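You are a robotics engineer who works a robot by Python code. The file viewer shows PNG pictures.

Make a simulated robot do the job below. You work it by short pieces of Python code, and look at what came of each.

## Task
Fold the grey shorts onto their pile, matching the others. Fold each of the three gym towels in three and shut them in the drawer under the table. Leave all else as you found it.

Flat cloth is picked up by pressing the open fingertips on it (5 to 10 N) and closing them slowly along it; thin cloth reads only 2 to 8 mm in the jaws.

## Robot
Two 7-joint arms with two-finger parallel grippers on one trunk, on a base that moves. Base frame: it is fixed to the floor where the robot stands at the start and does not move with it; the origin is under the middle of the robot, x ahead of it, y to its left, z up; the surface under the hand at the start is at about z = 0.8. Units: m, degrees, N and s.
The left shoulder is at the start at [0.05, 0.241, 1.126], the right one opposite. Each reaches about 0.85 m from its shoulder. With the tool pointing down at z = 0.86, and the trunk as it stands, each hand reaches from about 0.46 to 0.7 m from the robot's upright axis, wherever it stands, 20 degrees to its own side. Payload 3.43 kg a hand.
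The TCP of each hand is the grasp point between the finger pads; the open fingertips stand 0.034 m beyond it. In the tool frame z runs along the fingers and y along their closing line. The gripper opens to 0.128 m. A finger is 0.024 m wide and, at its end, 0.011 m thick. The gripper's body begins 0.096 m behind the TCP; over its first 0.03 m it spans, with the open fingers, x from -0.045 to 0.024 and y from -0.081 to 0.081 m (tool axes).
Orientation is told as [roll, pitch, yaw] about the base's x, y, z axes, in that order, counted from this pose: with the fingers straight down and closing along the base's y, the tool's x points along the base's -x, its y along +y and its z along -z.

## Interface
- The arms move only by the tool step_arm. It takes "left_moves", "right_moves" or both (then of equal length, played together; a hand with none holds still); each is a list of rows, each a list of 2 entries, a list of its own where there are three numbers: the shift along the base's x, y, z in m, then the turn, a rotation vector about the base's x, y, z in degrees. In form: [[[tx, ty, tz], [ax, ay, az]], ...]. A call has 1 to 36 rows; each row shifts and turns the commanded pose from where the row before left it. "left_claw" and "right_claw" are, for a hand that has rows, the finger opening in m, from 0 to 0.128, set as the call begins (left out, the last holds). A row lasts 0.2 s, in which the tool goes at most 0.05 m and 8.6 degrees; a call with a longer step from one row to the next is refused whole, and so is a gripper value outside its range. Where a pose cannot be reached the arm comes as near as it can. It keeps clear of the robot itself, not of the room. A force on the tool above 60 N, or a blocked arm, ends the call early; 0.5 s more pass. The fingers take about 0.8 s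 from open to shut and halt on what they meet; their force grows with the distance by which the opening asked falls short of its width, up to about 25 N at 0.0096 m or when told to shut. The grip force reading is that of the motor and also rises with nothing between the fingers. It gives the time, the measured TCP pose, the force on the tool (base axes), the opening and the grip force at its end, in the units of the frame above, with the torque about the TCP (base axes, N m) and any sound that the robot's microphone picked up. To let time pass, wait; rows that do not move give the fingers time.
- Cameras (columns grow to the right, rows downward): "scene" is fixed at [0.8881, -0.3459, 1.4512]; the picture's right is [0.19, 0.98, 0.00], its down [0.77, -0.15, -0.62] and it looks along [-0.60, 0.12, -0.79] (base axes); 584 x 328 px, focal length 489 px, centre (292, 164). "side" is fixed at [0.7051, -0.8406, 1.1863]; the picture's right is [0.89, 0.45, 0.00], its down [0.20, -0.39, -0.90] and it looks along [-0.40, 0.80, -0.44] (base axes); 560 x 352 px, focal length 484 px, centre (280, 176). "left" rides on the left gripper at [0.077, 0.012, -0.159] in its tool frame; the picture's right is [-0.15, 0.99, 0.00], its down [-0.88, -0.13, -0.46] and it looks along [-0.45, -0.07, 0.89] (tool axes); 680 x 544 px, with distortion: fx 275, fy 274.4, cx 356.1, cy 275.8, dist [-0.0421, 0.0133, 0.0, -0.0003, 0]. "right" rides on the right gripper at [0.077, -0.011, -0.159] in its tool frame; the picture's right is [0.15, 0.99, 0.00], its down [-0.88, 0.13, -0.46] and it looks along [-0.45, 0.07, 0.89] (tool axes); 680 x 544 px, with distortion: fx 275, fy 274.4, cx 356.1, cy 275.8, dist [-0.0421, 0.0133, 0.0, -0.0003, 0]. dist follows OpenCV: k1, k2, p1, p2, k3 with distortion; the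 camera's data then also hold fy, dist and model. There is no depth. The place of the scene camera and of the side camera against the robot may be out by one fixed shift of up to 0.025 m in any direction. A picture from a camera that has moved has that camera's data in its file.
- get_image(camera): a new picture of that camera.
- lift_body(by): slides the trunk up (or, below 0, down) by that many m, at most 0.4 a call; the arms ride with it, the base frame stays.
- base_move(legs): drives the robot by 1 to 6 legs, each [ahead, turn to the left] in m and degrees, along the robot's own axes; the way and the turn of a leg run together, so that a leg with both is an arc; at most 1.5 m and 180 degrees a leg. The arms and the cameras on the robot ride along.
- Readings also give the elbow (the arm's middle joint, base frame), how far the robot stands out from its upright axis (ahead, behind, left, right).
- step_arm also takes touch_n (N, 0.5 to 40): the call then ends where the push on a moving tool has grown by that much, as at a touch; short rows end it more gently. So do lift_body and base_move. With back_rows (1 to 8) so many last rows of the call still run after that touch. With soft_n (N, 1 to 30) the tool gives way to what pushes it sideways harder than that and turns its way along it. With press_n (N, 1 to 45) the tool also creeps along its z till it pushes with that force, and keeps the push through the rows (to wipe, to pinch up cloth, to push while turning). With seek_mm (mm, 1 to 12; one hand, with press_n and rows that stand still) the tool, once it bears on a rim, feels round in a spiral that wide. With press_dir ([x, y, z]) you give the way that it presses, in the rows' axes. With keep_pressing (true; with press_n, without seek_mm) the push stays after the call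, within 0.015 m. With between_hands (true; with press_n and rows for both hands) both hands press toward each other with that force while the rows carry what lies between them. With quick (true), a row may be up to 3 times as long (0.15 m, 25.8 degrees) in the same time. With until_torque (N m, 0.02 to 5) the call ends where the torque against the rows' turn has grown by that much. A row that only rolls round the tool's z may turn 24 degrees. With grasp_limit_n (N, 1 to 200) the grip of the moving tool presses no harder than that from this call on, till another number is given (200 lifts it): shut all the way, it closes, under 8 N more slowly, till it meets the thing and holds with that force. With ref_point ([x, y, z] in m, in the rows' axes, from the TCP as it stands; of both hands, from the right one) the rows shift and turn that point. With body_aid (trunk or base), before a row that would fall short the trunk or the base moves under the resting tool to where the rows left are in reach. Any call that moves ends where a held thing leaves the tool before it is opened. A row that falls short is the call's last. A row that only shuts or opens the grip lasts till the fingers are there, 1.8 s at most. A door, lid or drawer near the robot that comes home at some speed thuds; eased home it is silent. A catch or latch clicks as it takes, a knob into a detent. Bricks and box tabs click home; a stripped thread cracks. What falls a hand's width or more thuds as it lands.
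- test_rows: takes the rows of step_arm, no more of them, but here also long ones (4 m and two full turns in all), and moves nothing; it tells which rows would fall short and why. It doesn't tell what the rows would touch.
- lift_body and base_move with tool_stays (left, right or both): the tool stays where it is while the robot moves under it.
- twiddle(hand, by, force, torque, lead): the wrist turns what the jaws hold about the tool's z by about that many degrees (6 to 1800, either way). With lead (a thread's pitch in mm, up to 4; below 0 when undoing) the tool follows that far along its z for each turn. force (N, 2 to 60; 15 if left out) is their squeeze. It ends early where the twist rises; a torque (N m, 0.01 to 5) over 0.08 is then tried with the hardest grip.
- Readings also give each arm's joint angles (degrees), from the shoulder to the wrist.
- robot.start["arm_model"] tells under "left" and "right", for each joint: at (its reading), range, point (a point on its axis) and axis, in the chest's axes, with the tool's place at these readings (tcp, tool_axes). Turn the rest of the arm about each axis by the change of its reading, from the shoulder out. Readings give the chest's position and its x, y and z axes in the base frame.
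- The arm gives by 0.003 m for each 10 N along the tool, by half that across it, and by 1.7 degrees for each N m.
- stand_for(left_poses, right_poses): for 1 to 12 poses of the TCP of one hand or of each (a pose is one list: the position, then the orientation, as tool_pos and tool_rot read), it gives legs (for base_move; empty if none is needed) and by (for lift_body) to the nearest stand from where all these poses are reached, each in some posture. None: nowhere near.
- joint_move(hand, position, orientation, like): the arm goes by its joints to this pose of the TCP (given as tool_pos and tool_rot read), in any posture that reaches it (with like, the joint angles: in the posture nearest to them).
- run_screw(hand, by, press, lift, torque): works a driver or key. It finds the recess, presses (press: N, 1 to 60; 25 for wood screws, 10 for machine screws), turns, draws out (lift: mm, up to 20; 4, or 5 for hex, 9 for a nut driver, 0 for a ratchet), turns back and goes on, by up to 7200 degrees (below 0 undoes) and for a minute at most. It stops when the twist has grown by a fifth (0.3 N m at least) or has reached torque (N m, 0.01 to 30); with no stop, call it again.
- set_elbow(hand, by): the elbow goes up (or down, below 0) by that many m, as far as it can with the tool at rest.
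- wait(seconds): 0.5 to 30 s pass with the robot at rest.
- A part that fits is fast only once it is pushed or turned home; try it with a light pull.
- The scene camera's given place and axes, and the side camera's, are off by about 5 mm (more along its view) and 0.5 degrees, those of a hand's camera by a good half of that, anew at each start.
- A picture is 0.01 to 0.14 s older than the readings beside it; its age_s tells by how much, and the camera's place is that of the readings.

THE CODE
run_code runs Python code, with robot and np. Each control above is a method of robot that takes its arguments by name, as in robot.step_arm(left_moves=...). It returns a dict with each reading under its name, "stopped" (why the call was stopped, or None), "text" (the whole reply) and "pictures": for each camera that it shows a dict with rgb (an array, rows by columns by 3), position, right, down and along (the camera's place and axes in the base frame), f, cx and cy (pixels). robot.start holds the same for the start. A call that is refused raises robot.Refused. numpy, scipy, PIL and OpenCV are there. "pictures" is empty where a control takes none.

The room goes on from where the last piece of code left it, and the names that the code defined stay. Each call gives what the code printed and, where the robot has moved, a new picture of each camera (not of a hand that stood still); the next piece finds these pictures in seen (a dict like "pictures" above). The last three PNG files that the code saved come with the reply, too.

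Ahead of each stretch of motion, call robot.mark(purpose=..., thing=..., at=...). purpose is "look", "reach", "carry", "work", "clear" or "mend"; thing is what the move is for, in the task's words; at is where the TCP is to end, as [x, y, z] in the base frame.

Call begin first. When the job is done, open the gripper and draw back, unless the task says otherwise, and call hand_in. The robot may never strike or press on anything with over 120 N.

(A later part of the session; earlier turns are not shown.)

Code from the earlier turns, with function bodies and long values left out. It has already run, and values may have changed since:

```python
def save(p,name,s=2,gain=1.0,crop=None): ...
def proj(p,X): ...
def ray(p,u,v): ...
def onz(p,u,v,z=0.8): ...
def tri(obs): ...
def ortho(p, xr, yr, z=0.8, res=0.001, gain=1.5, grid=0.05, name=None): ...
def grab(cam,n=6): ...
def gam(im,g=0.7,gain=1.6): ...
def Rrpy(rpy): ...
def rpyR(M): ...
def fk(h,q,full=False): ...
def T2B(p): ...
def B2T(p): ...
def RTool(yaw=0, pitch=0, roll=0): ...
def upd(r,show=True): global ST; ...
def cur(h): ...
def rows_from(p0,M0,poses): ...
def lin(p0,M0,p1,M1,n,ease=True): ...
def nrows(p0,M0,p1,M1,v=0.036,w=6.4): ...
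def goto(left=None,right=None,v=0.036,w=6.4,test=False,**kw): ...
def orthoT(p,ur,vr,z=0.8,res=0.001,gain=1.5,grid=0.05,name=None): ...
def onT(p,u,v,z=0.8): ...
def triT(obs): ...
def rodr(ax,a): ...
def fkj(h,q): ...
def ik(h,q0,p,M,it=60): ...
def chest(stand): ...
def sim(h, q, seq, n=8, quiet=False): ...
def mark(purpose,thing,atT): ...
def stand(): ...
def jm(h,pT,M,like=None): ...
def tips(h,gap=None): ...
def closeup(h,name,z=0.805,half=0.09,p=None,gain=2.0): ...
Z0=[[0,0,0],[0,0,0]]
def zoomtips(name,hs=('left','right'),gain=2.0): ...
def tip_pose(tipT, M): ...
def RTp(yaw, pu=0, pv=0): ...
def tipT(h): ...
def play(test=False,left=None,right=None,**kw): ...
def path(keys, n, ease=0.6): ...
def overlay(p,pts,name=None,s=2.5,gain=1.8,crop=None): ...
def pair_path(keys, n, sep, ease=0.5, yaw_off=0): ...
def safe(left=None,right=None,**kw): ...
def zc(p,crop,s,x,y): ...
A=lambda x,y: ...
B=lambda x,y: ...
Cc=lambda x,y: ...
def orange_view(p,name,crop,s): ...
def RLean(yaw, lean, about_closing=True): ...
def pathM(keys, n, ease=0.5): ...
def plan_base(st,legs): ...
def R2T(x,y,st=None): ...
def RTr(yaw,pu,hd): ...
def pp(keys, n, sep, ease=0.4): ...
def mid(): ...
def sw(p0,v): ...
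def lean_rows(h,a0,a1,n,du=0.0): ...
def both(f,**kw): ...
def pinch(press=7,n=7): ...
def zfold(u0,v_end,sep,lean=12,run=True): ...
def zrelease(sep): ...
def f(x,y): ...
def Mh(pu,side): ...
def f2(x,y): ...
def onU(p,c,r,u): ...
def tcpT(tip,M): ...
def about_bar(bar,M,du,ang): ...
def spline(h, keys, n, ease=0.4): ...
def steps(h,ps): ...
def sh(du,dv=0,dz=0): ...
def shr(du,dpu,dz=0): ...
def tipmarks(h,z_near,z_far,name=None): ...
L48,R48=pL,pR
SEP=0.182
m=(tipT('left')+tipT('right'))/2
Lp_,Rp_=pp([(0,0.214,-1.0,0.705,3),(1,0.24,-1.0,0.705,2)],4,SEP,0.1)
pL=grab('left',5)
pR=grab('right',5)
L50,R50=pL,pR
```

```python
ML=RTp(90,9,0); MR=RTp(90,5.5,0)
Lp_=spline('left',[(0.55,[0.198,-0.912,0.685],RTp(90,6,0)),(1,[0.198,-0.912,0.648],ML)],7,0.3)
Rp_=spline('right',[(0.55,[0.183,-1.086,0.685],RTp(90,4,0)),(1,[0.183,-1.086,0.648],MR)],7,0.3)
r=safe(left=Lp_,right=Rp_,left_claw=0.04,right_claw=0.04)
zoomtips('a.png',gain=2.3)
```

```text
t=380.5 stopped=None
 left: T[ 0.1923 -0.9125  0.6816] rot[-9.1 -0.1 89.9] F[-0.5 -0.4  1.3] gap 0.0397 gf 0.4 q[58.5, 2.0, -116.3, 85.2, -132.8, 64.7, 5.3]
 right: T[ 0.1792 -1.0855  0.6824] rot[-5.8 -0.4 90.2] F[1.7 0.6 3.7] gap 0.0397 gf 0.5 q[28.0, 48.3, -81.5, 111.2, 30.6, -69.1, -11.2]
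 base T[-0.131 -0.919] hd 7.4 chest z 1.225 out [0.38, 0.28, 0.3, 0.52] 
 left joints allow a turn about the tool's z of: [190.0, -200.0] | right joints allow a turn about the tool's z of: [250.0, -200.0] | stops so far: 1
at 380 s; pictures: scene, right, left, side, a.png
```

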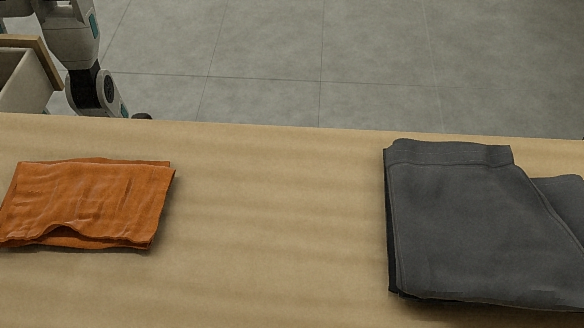

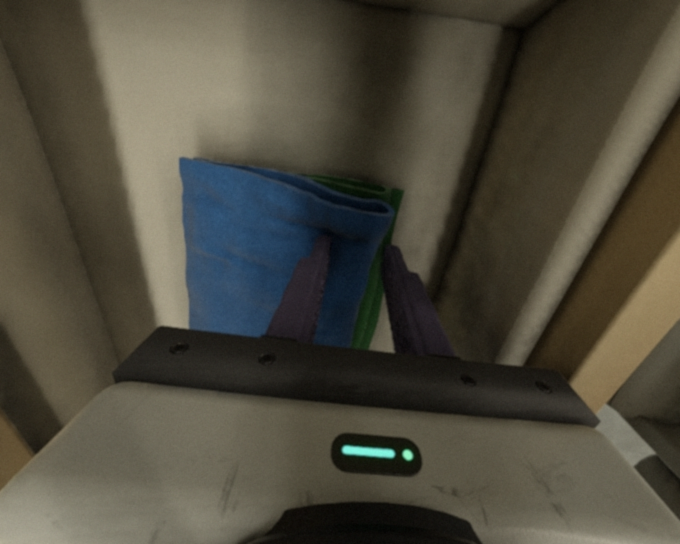

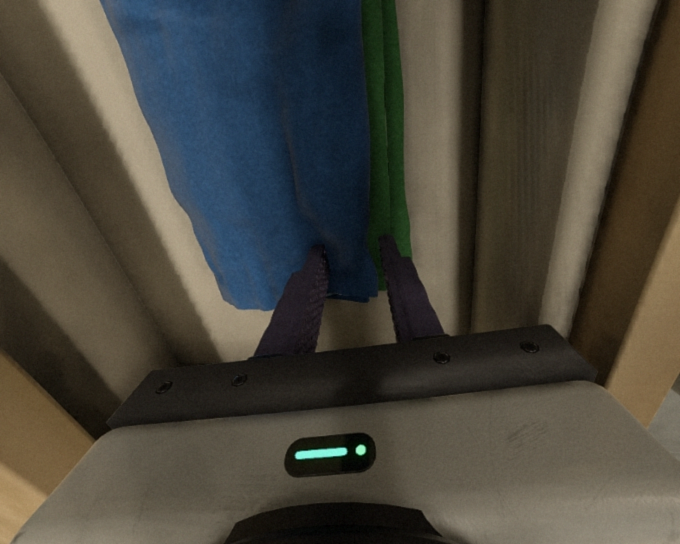

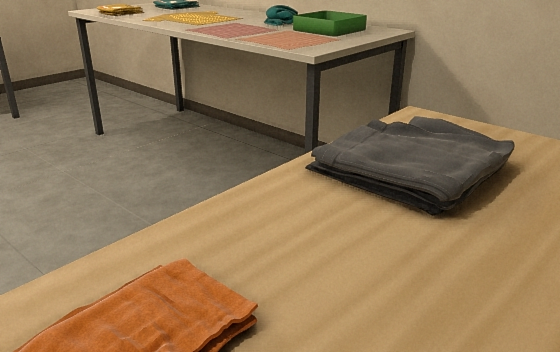

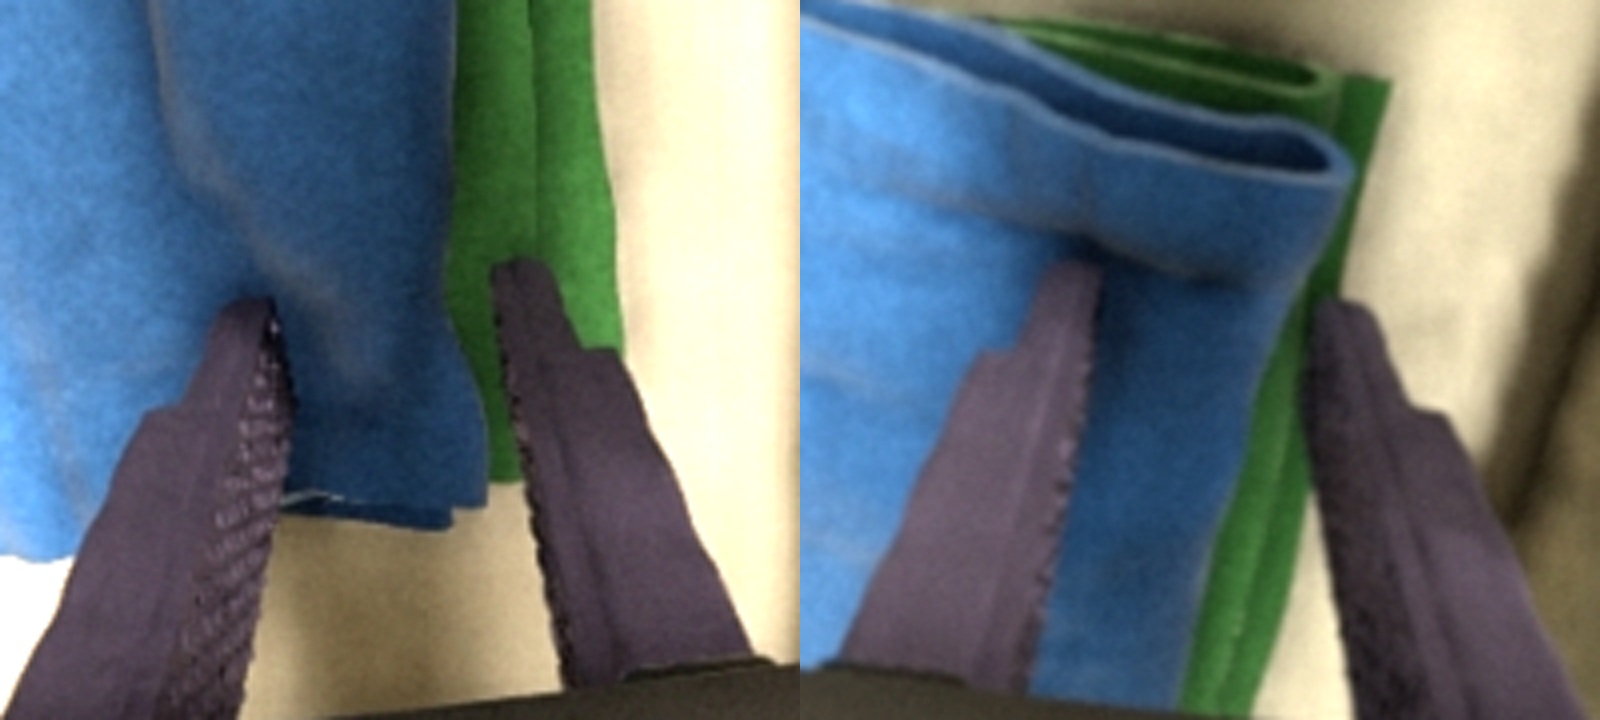

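```python
rl=[sh(0.001,0,-0.0001)]*12; rr=[sh(0.001,0,0.00005)]*12
upd(robot.step_arm(left_moves=rl,right_moves=rr,left_claw=0,right_claw=0,grasp_limit_n=7.9))
zoomtips('a.png',gain=2.3)
```

```text
t=383.2 stopped=None
 left: T[ 0.2042 -0.913   0.6813] rot[-8.9 -0.1 89.8] F[-3.8  1.1  3.5] gap 0.0148 gf 6.5 q[58.8, 1.6, -115.6, 82.9, -131.2, 63.9, 2.9]
 right: T[ 0.1916 -1.0861  0.6835] rot[-5.4 -0.3 90.1] F[-0.3  0.5  3.8] gap 0.0108 gf 7.4 q[29.3, 47.9, -80.8, 109.6, 33.0, -69.0, -13.1]
 base T[-0.131 -0.919] hd 7.4 chest z 1.2249 out [0.39, 0.28, 0.3, 0.52] 
 left joints allow a turn about the tool's z of: [190.0, -200.0] | right joints allow a turn about the tool's z of: [250.0, -200.0] | stops so far: 1
at 383 s; pictures: scene, right, left, side, a.png
```

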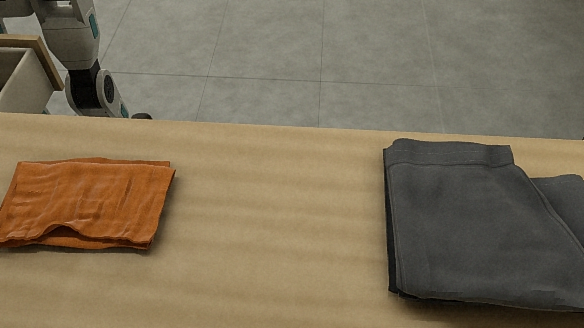

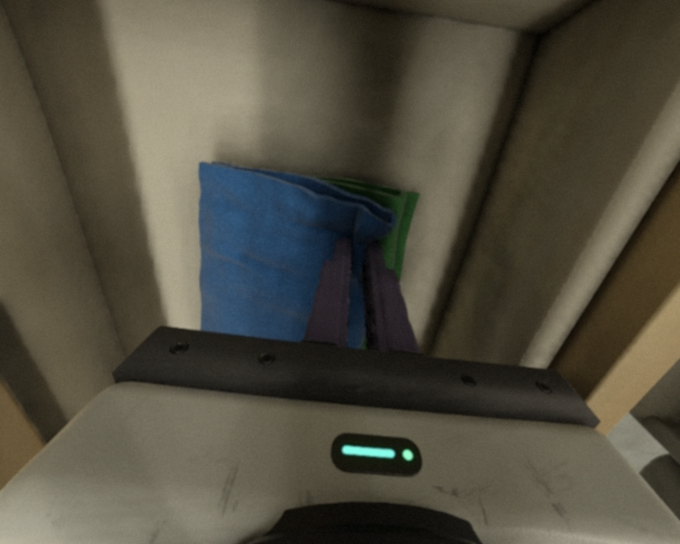

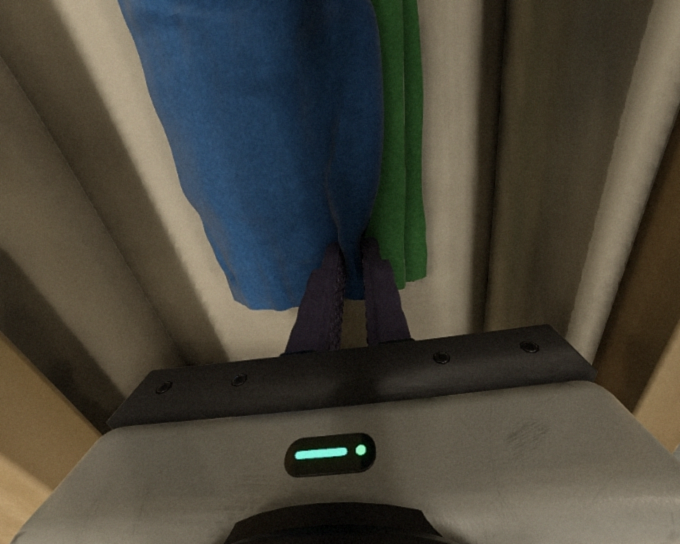

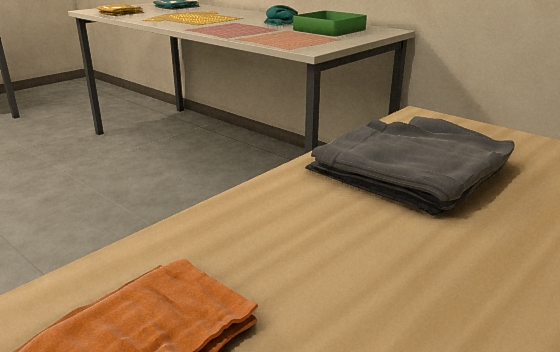

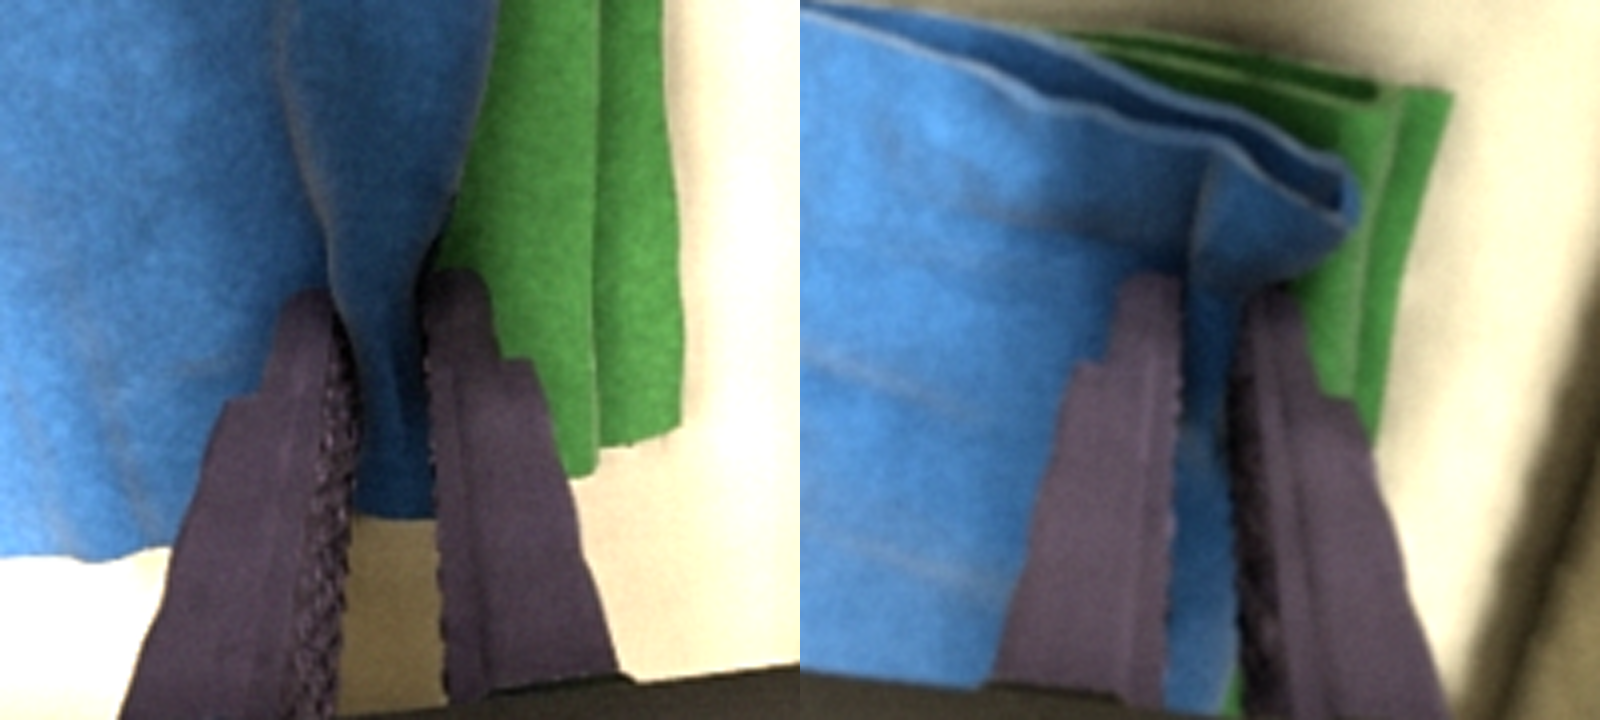

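```python
upd(robot.step_arm(left_moves=[Z0]*2,right_moves=[Z0]*2,left_claw=0,right_claw=0,grasp_limit_n=15))
tl,tr=tipT('left'),tipT('right'); print(tl,tr)
Lp_=spline('left',[(0.5,[0.222,tl[1],0.688],RTp(90,12,0)),(1,[0.262,tl[1],0.72],RTp(90,18,0))],7,0.3)
Rp_=spline('right',[(0.5,[0.209,tr[1],0.688],RTp(90,12,0)),(1,[0.252,tr[1],0.72],RTp(90,18,0))],7,0.3)
r=safe(left=Lp_,right=Rp_)
pL=grab('left',5);pR=grab('right',5); L51,R51=pL,pR
save(pL,'a.png',3.5,2.1,crop=(240,0,520,330));save(pR,'b.png',6,2.1,crop=(290,150,490,330))
```

```text
t=383.9 stopped=None
 left: T[ 0.2048 -0.9134  0.6818] rot[-8.8 -0.1 89.8] F[-3.8  1.3  3.5] gap 0.0129 gf 13.4 q[58.9, 1.5, -115.6, 82.8, -131.1, 63.9, 2.7]
 right: T[ 0.1917 -1.0859  0.6839] rot[-5.5 -0.3 90. ] F[0.7 0.7 2.6] gap 0.0097 gf 13.9 q[29.3, 47.9, -80.8, 109.7, 32.9, -69.1, -13.0]
 base T[-0.131 -0.919] hd 7.4 chest z 1.2249 out [0.39, 0.28, 0.3, 0.52] 
 left joints allow a turn about the tool's z of: [190.0, -200.0] | right joints allow a turn about the tool's z of: [250.0, -200.0] | stops so far: 1
[ 0.2099593  -0.91333688  0.64820029] [ 0.19493919 -1.08572357  0.65005699]
t=386.1 stopped=None
 left: T[ 0.2525 -0.9126  0.7508] rot[-18.4  -0.1  90.1] F[-0.2 -0.1 -2. ] gap 0.0116 gf 14.0 q[67.3, 3.2, -113.9, 91.8, -135.2, 69.3, 8.5]
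 right: T[ 0.2424 -1.0862  0.7513] rot[-17.9   0.   90. ] F[-0.8  0.1  0.2] gap 0.0078 gf 18.7 q[32.3, 51.6, -77.8, 119.9, 24.5, -74.9, -8.9]
 base T[-0.131 -0.919] hd 7.4 chest z 1.2243 out [0.42, 0.28, 0.3, 0.54] 
 left joints allow a turn about the tool's z of: [160.0, -190.0] | right joints allow a turn about the tool's z of: [250.0, -210.0] | stops so far: 1
at 386 s; pictures: scene, right, left, side, a.png, b.png
```

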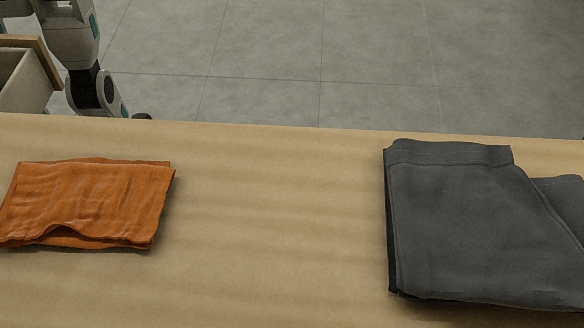

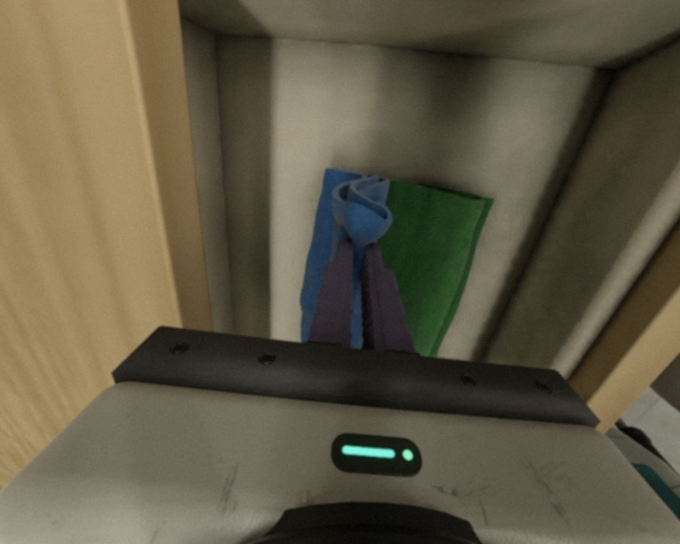

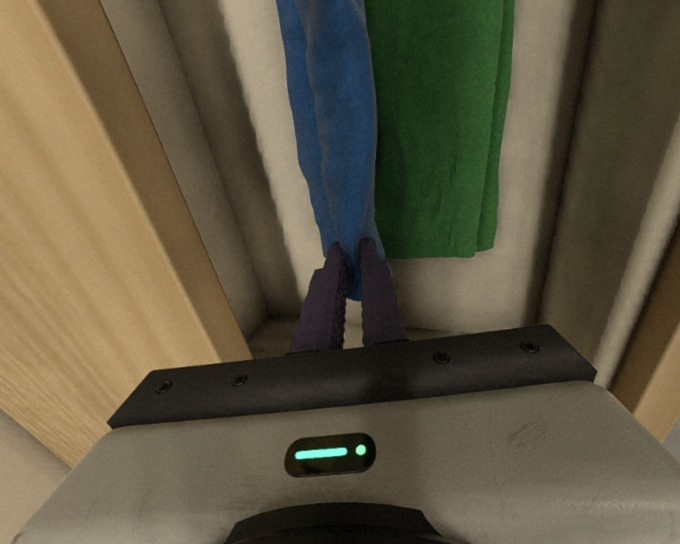

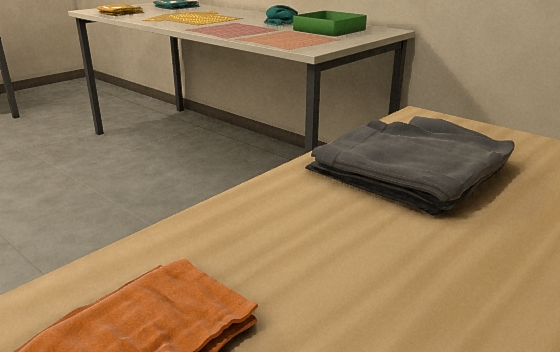

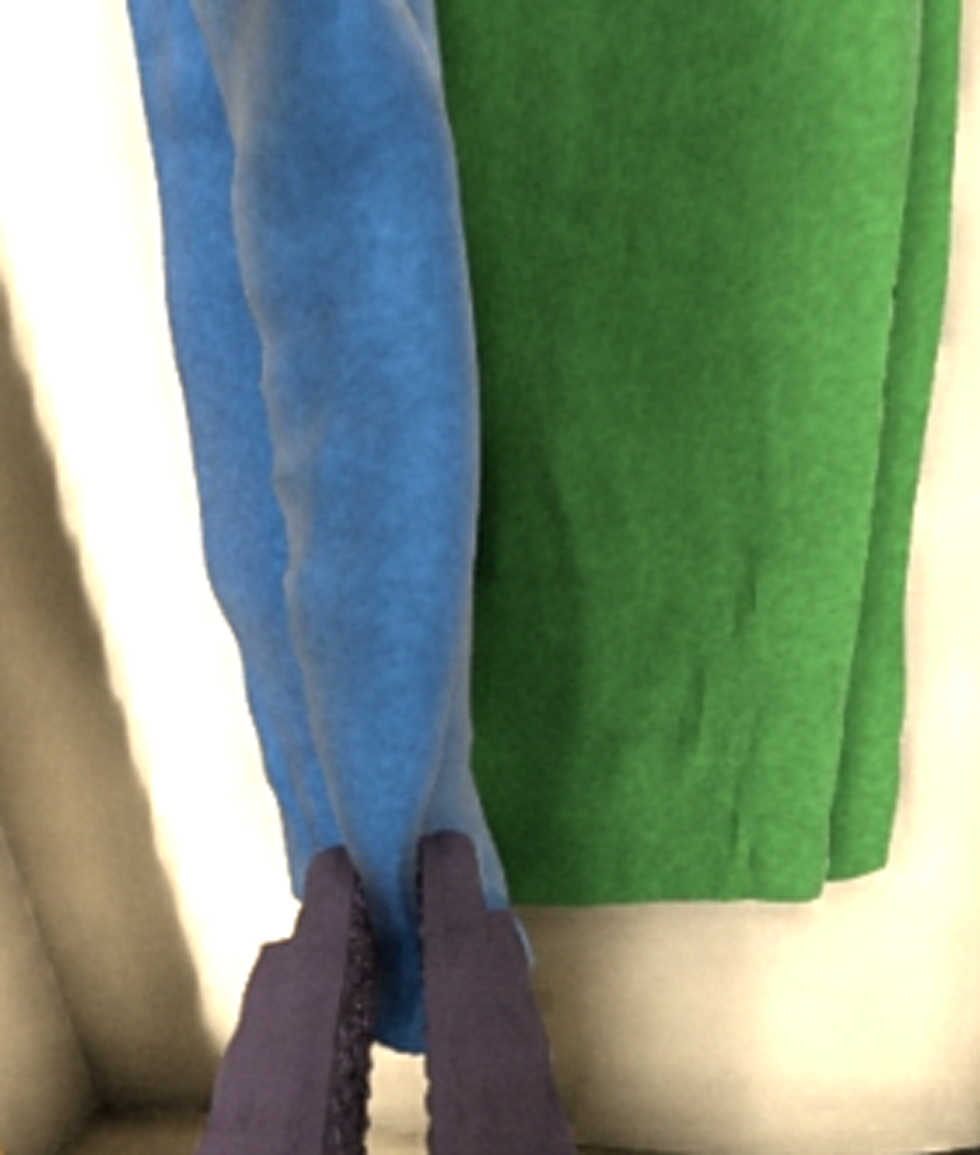

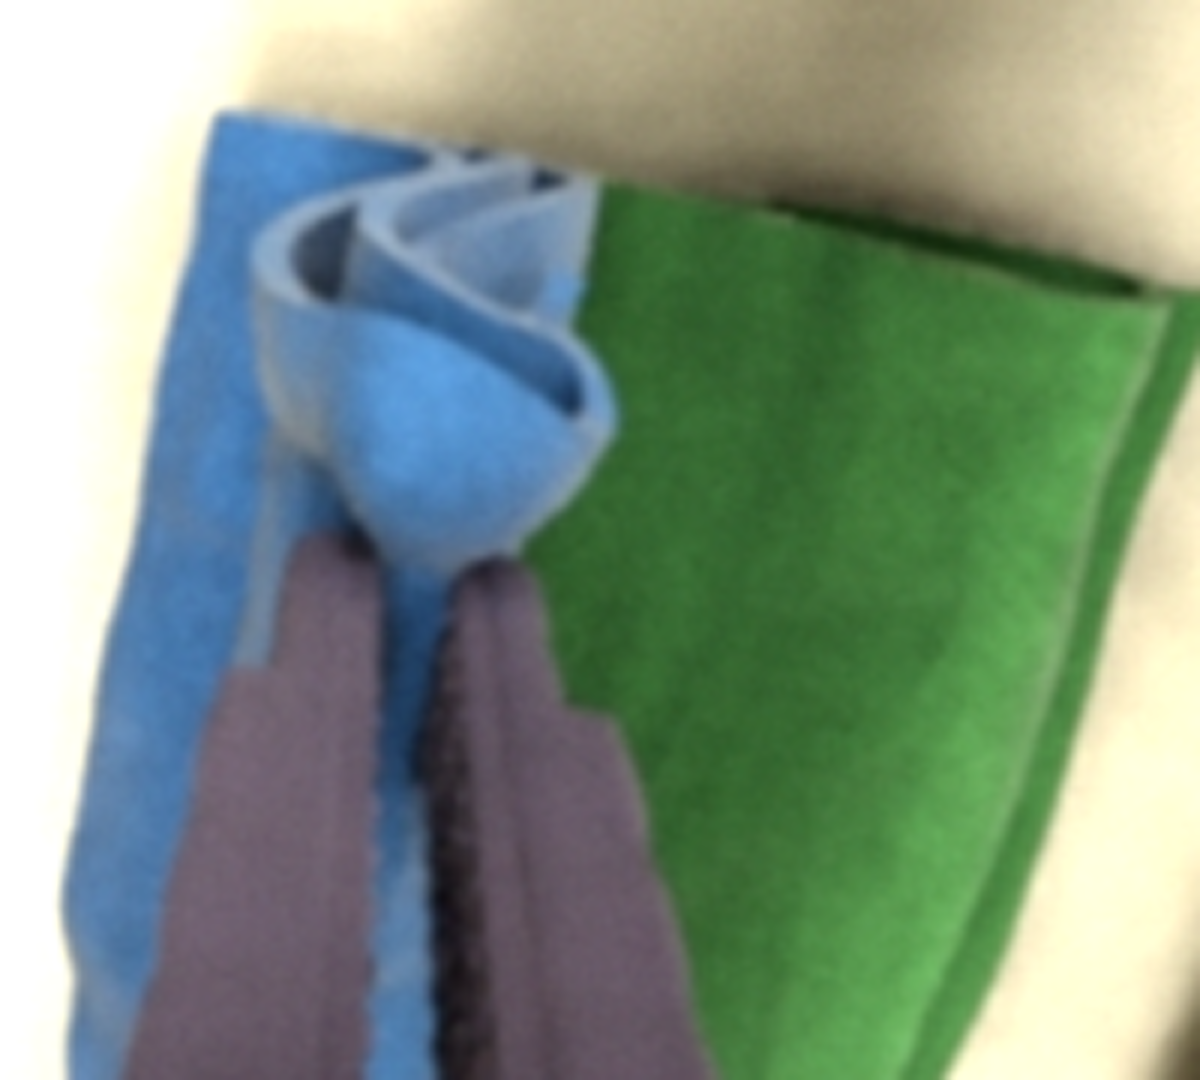

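```python
tl,tr=tipT('left'),tipT('right'); print(tl,tr)
Lp_=spline('left',[(1,[0.292,tl[1],0.762],RTp(90,14,0))],5,0.3)
Rp_=spline('right',[(1,[0.287,tr[1],0.766],RTp(90,14,0))],5,0.3)
r=safe(left=Lp_,right=Rp_)
pL=grab('left',5);pR=grab('right',5); L52,R52=pL,pR
save(pL,'a.png',3.5,2.1,crop=(240,0,520,330));save(pR,'b.png',6,2.1,crop=(290,150,490,330))
```

```text
[ 0.26326284 -0.91250865  0.71853826] [ 0.25287648 -1.08618645  0.71894579]
t=387.7 stopped=None
 left: T[ 0.2834 -0.9122  0.7953] rot[-13.8   0.2  90.1] F[-1.3 -0.  -1.2] gap 0.0116 gf 14.4 q[72.5, 4.1, -108.0, 89.3, -122.8, 70.3, -1.5]
 right: T[ 0.2782 -1.0859  0.7991] rot[-14.4   0.2  90.1] F[-0.3  0.  -1. ] gap 0.0078 gf 18.2 q[41.2, 51.8, -74.1, 119.3, 39.1, -79.7, -15.3]
 base T[-0.131 -0.919] hd 7.4 chest z 1.225 out [0.46, 0.28, 0.3, 0.54] 
 left joints allow a turn about the tool's z of: [180.0, -200.0] | right joints allow a turn about the tool's z of: [250.0, -190.0] | stops so far: 1
at 389 s; pictures: scene, right, left, side, a.png, b.png
```

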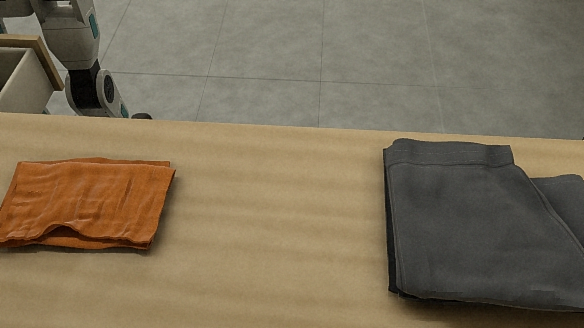

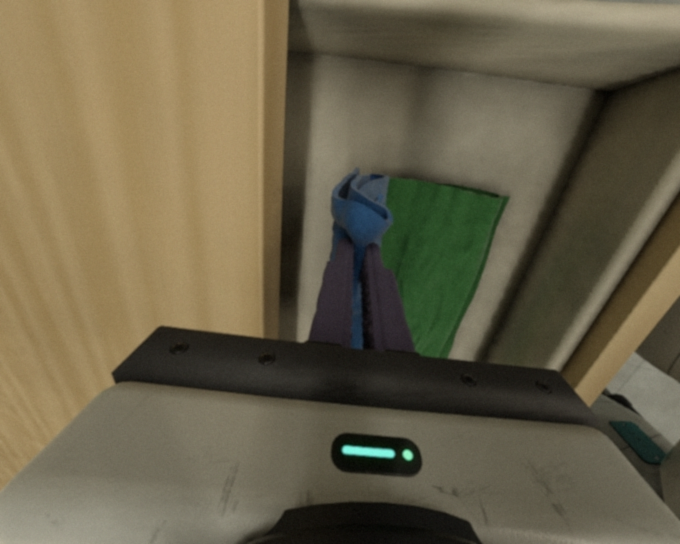

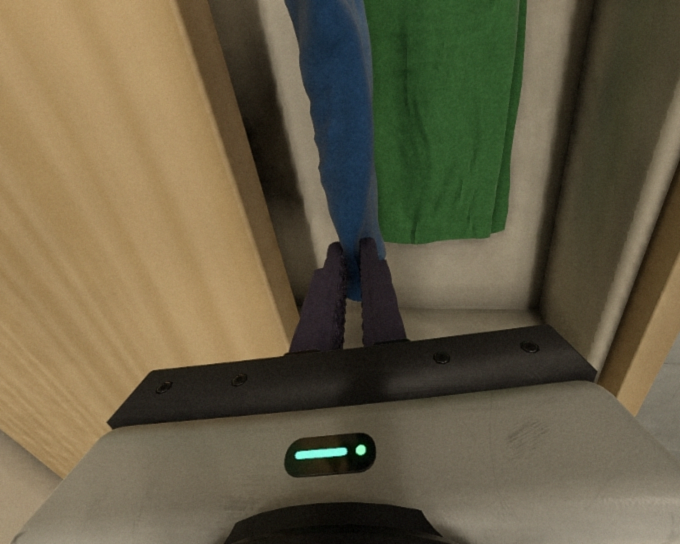

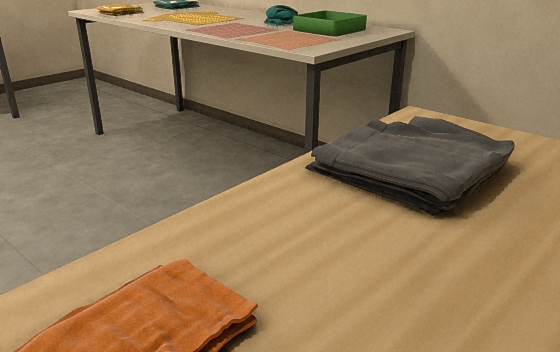

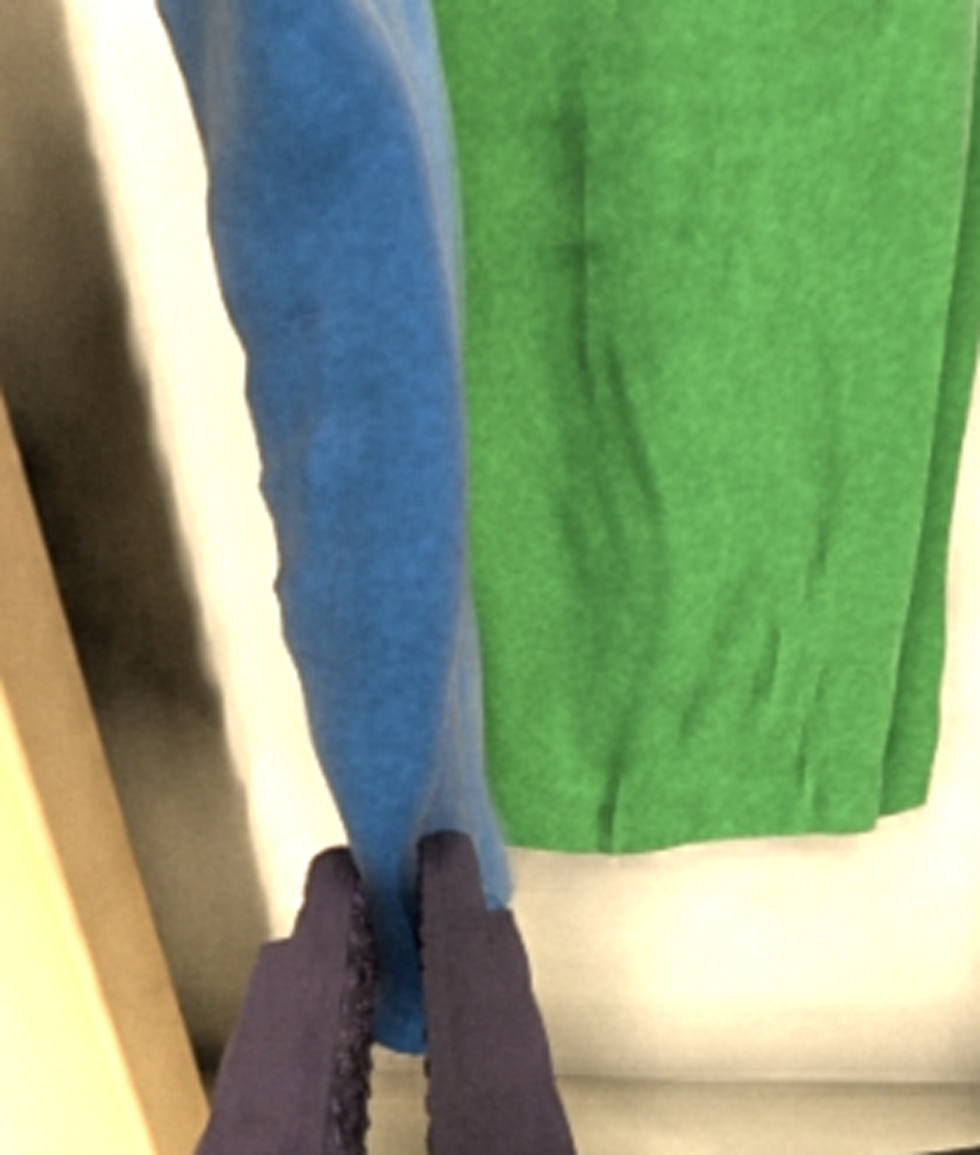

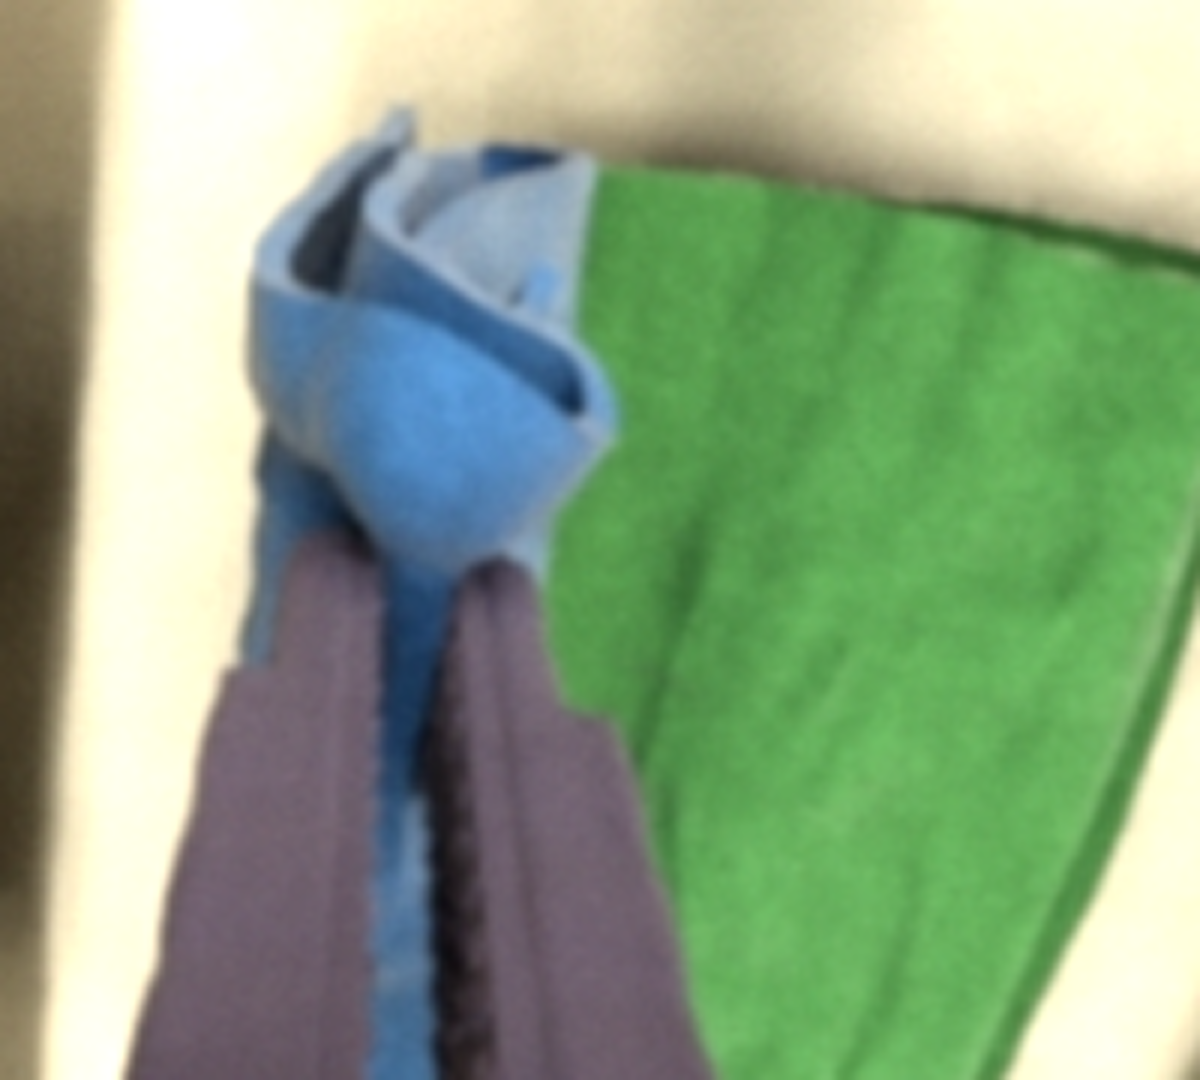

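```python
tl,tr=tipT('left'),tipT('right')
Lp_=spline('left',[(1,[0.314,tl[1],0.782],RTp(90,15,0))],3,0.3)
Rp_=spline('right',[(1,[0.312,tr[1],0.784],RTp(90,15,0))],3,0.3)
r=safe(left=Lp_,right=Rp_)
pL=grab('left',5);pR=grab('right',5); L53,R53=pL,pR
save(pL,'a.png',3.5,2.1,crop=(240,0,520,330));save(pR,'b.png',8,2.1,crop=(300,150,430,280))
```

```text
t=389.7 stopped=None
 left: T[ 0.305  -0.9122  0.815 ] rot[-15.    0.1  90.1] F[-1.9 -0.2 -0.6] gap 0.0116 gf 14.3 q[74.7, 3.9, -106.3, 87.7, -121.0, 70.9, -4.0]
 right: T[ 0.3035 -1.0858  0.8172] rot[-14.5   0.1  90.1] F[-0.1 -0.2 -0.3] gap 0.0078 gf 17.9 q[44.4, 51.0, -72.1, 116.8, 43.3, -80.9, -18.5]
 base T[-0.131 -0.919] hd 7.4 chest z 1.225 out [0.48, 0.28, 0.3, 0.54] 
 left joints allow a turn about the tool's z of: [180.0, -210.0] | right joints allow a turn about the tool's z of: [250.0, -190.0] | stops so far: 1
at 391 s; pictures: scene, right, left, side, a.png, b.png
```

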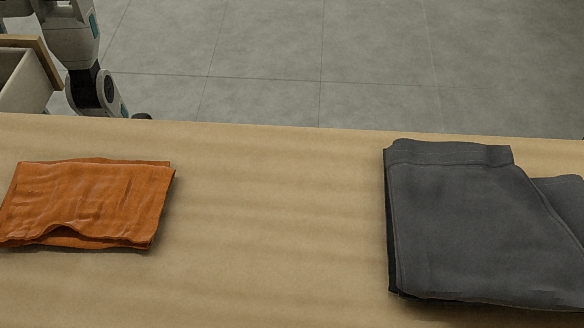

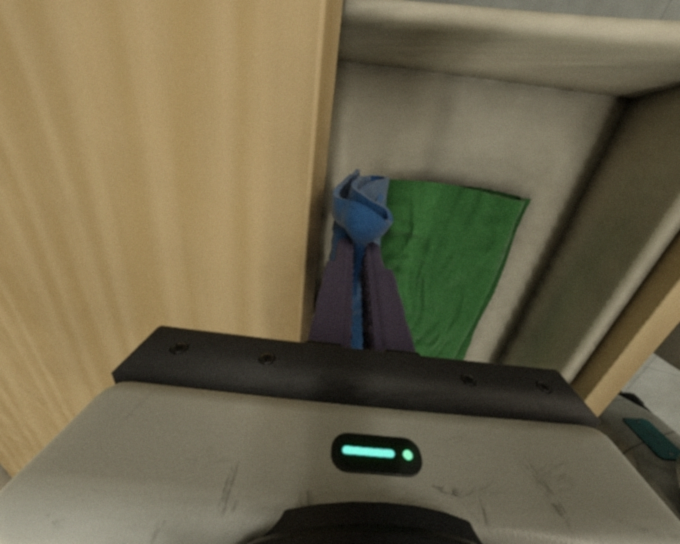

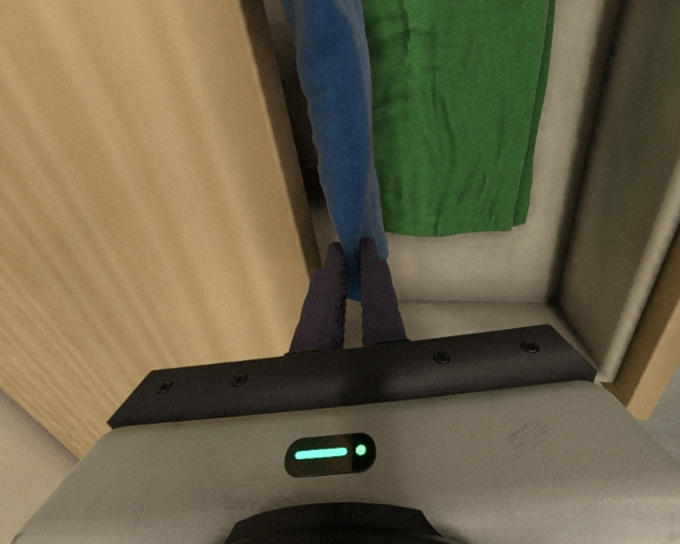

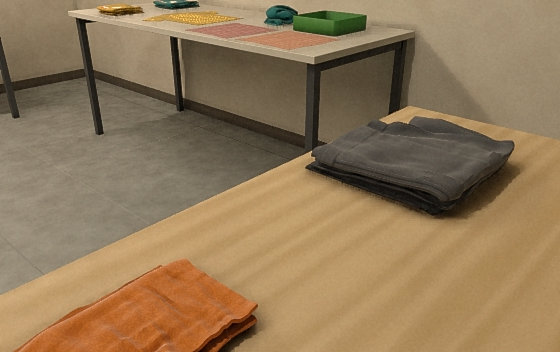

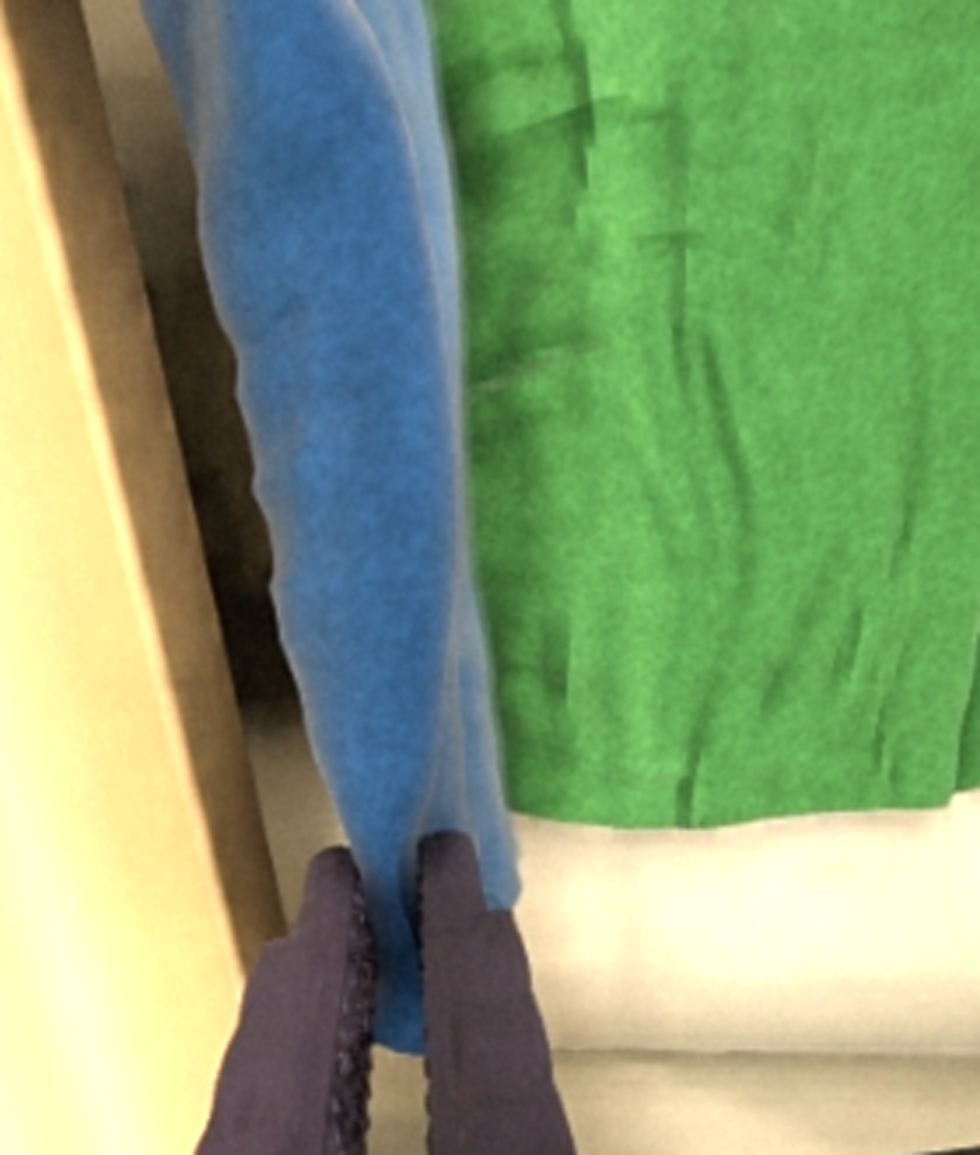

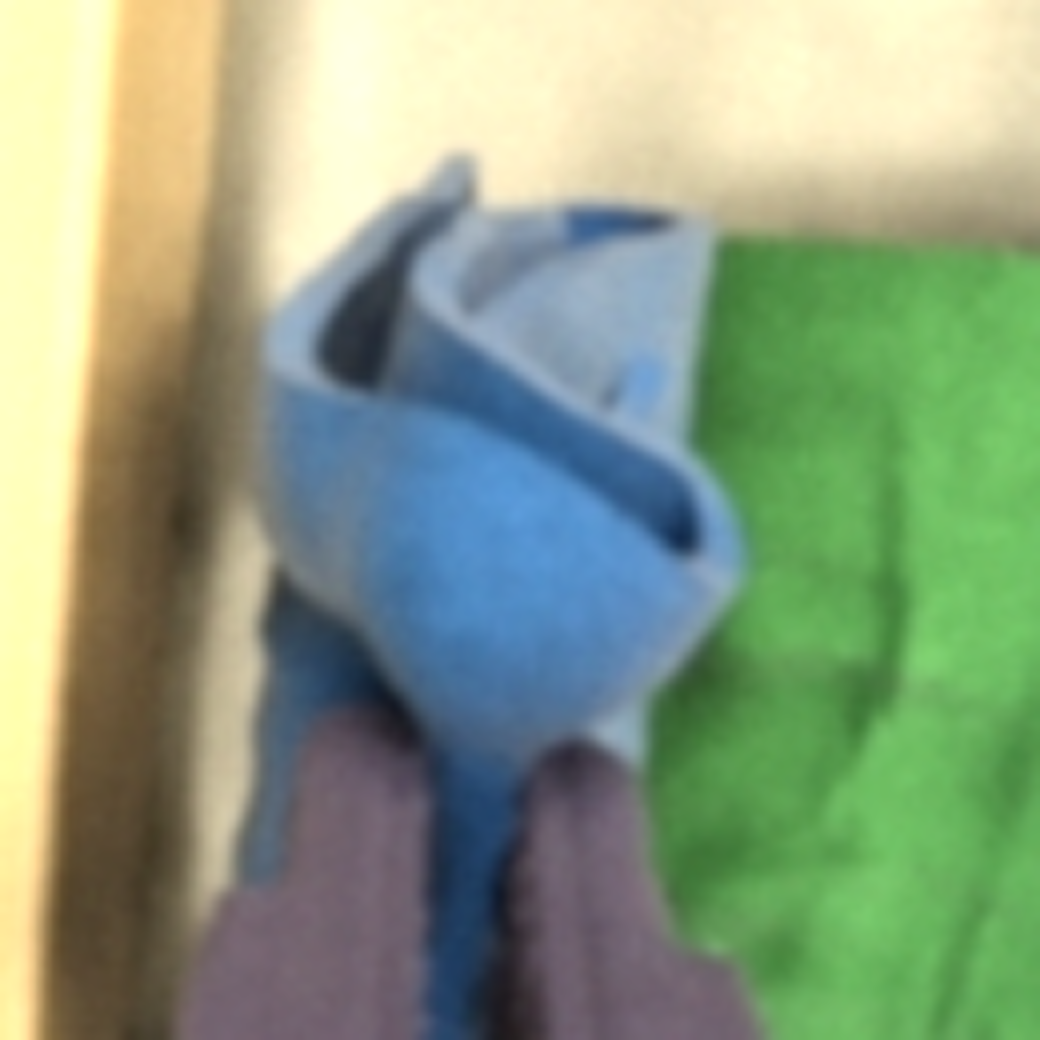

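```python
tl,tr=tipT('left'),tipT('right'); SEP=tl[1]-tr[1]; m=(tl+tr)/2; print(SEP,m)
keys=[(0,m[0],m[1],m[2],15),(0.17,0.309,-1.0,0.755,14),(0.41,0.272,-1.0,0.727,10),(0.66,0.228,-1.0,0.695,4),(0.87,0.198,-1.0,0.669,0),(1,0.187,-1.0,0.657,-2)]
Lp_,Rp_=pp(keys,15,SEP,0.3)
r=safe(left=Lp_,right=Rp_)
pL=grab('left',4);pR=grab('right',4); L54,R54=pL,pR
save(pL,'a.png',3,2.0,crop=(140,0,520,340));save(pR,'b.png',5,2.0,crop=(180,130,440,320))
```

```text
0.17359072660594432 [ 0.31291239 -0.99904832  0.7832208 ]
t=394.1 stopped=None
 left: T[ 0.1886 -0.9137  0.6911] rot[ 2.   0.  89.9] F[ 0.5 -0.1  0.2] gap 0.0114 gf 13.6 q[59.5, 1.7, -111.7, 79.8, -116.8, 65.6, -8.0]
 right: T[ 0.1874 -1.087   0.691 ] rot[ 1.7  0.  90. ] F[ 1.  -0.3  2.1] gap 0.0074 gf 17.7 q[31.2, 47.2, -78.5, 107.6, 43.4, -72.4, -18.7]
 base T[-0.131 -0.919] hd 7.4 chest z 1.225 out [0.39, 0.28, 0.3, 0.52] 
 left joints allow a turn about the tool's z of: [170.0, -210.0] | right joints allow a turn about the tool's z of: [250.0, -180.0] | stops so far: 1
at 394 s; pictures: scene, right, left, side, a.png, b.png
```

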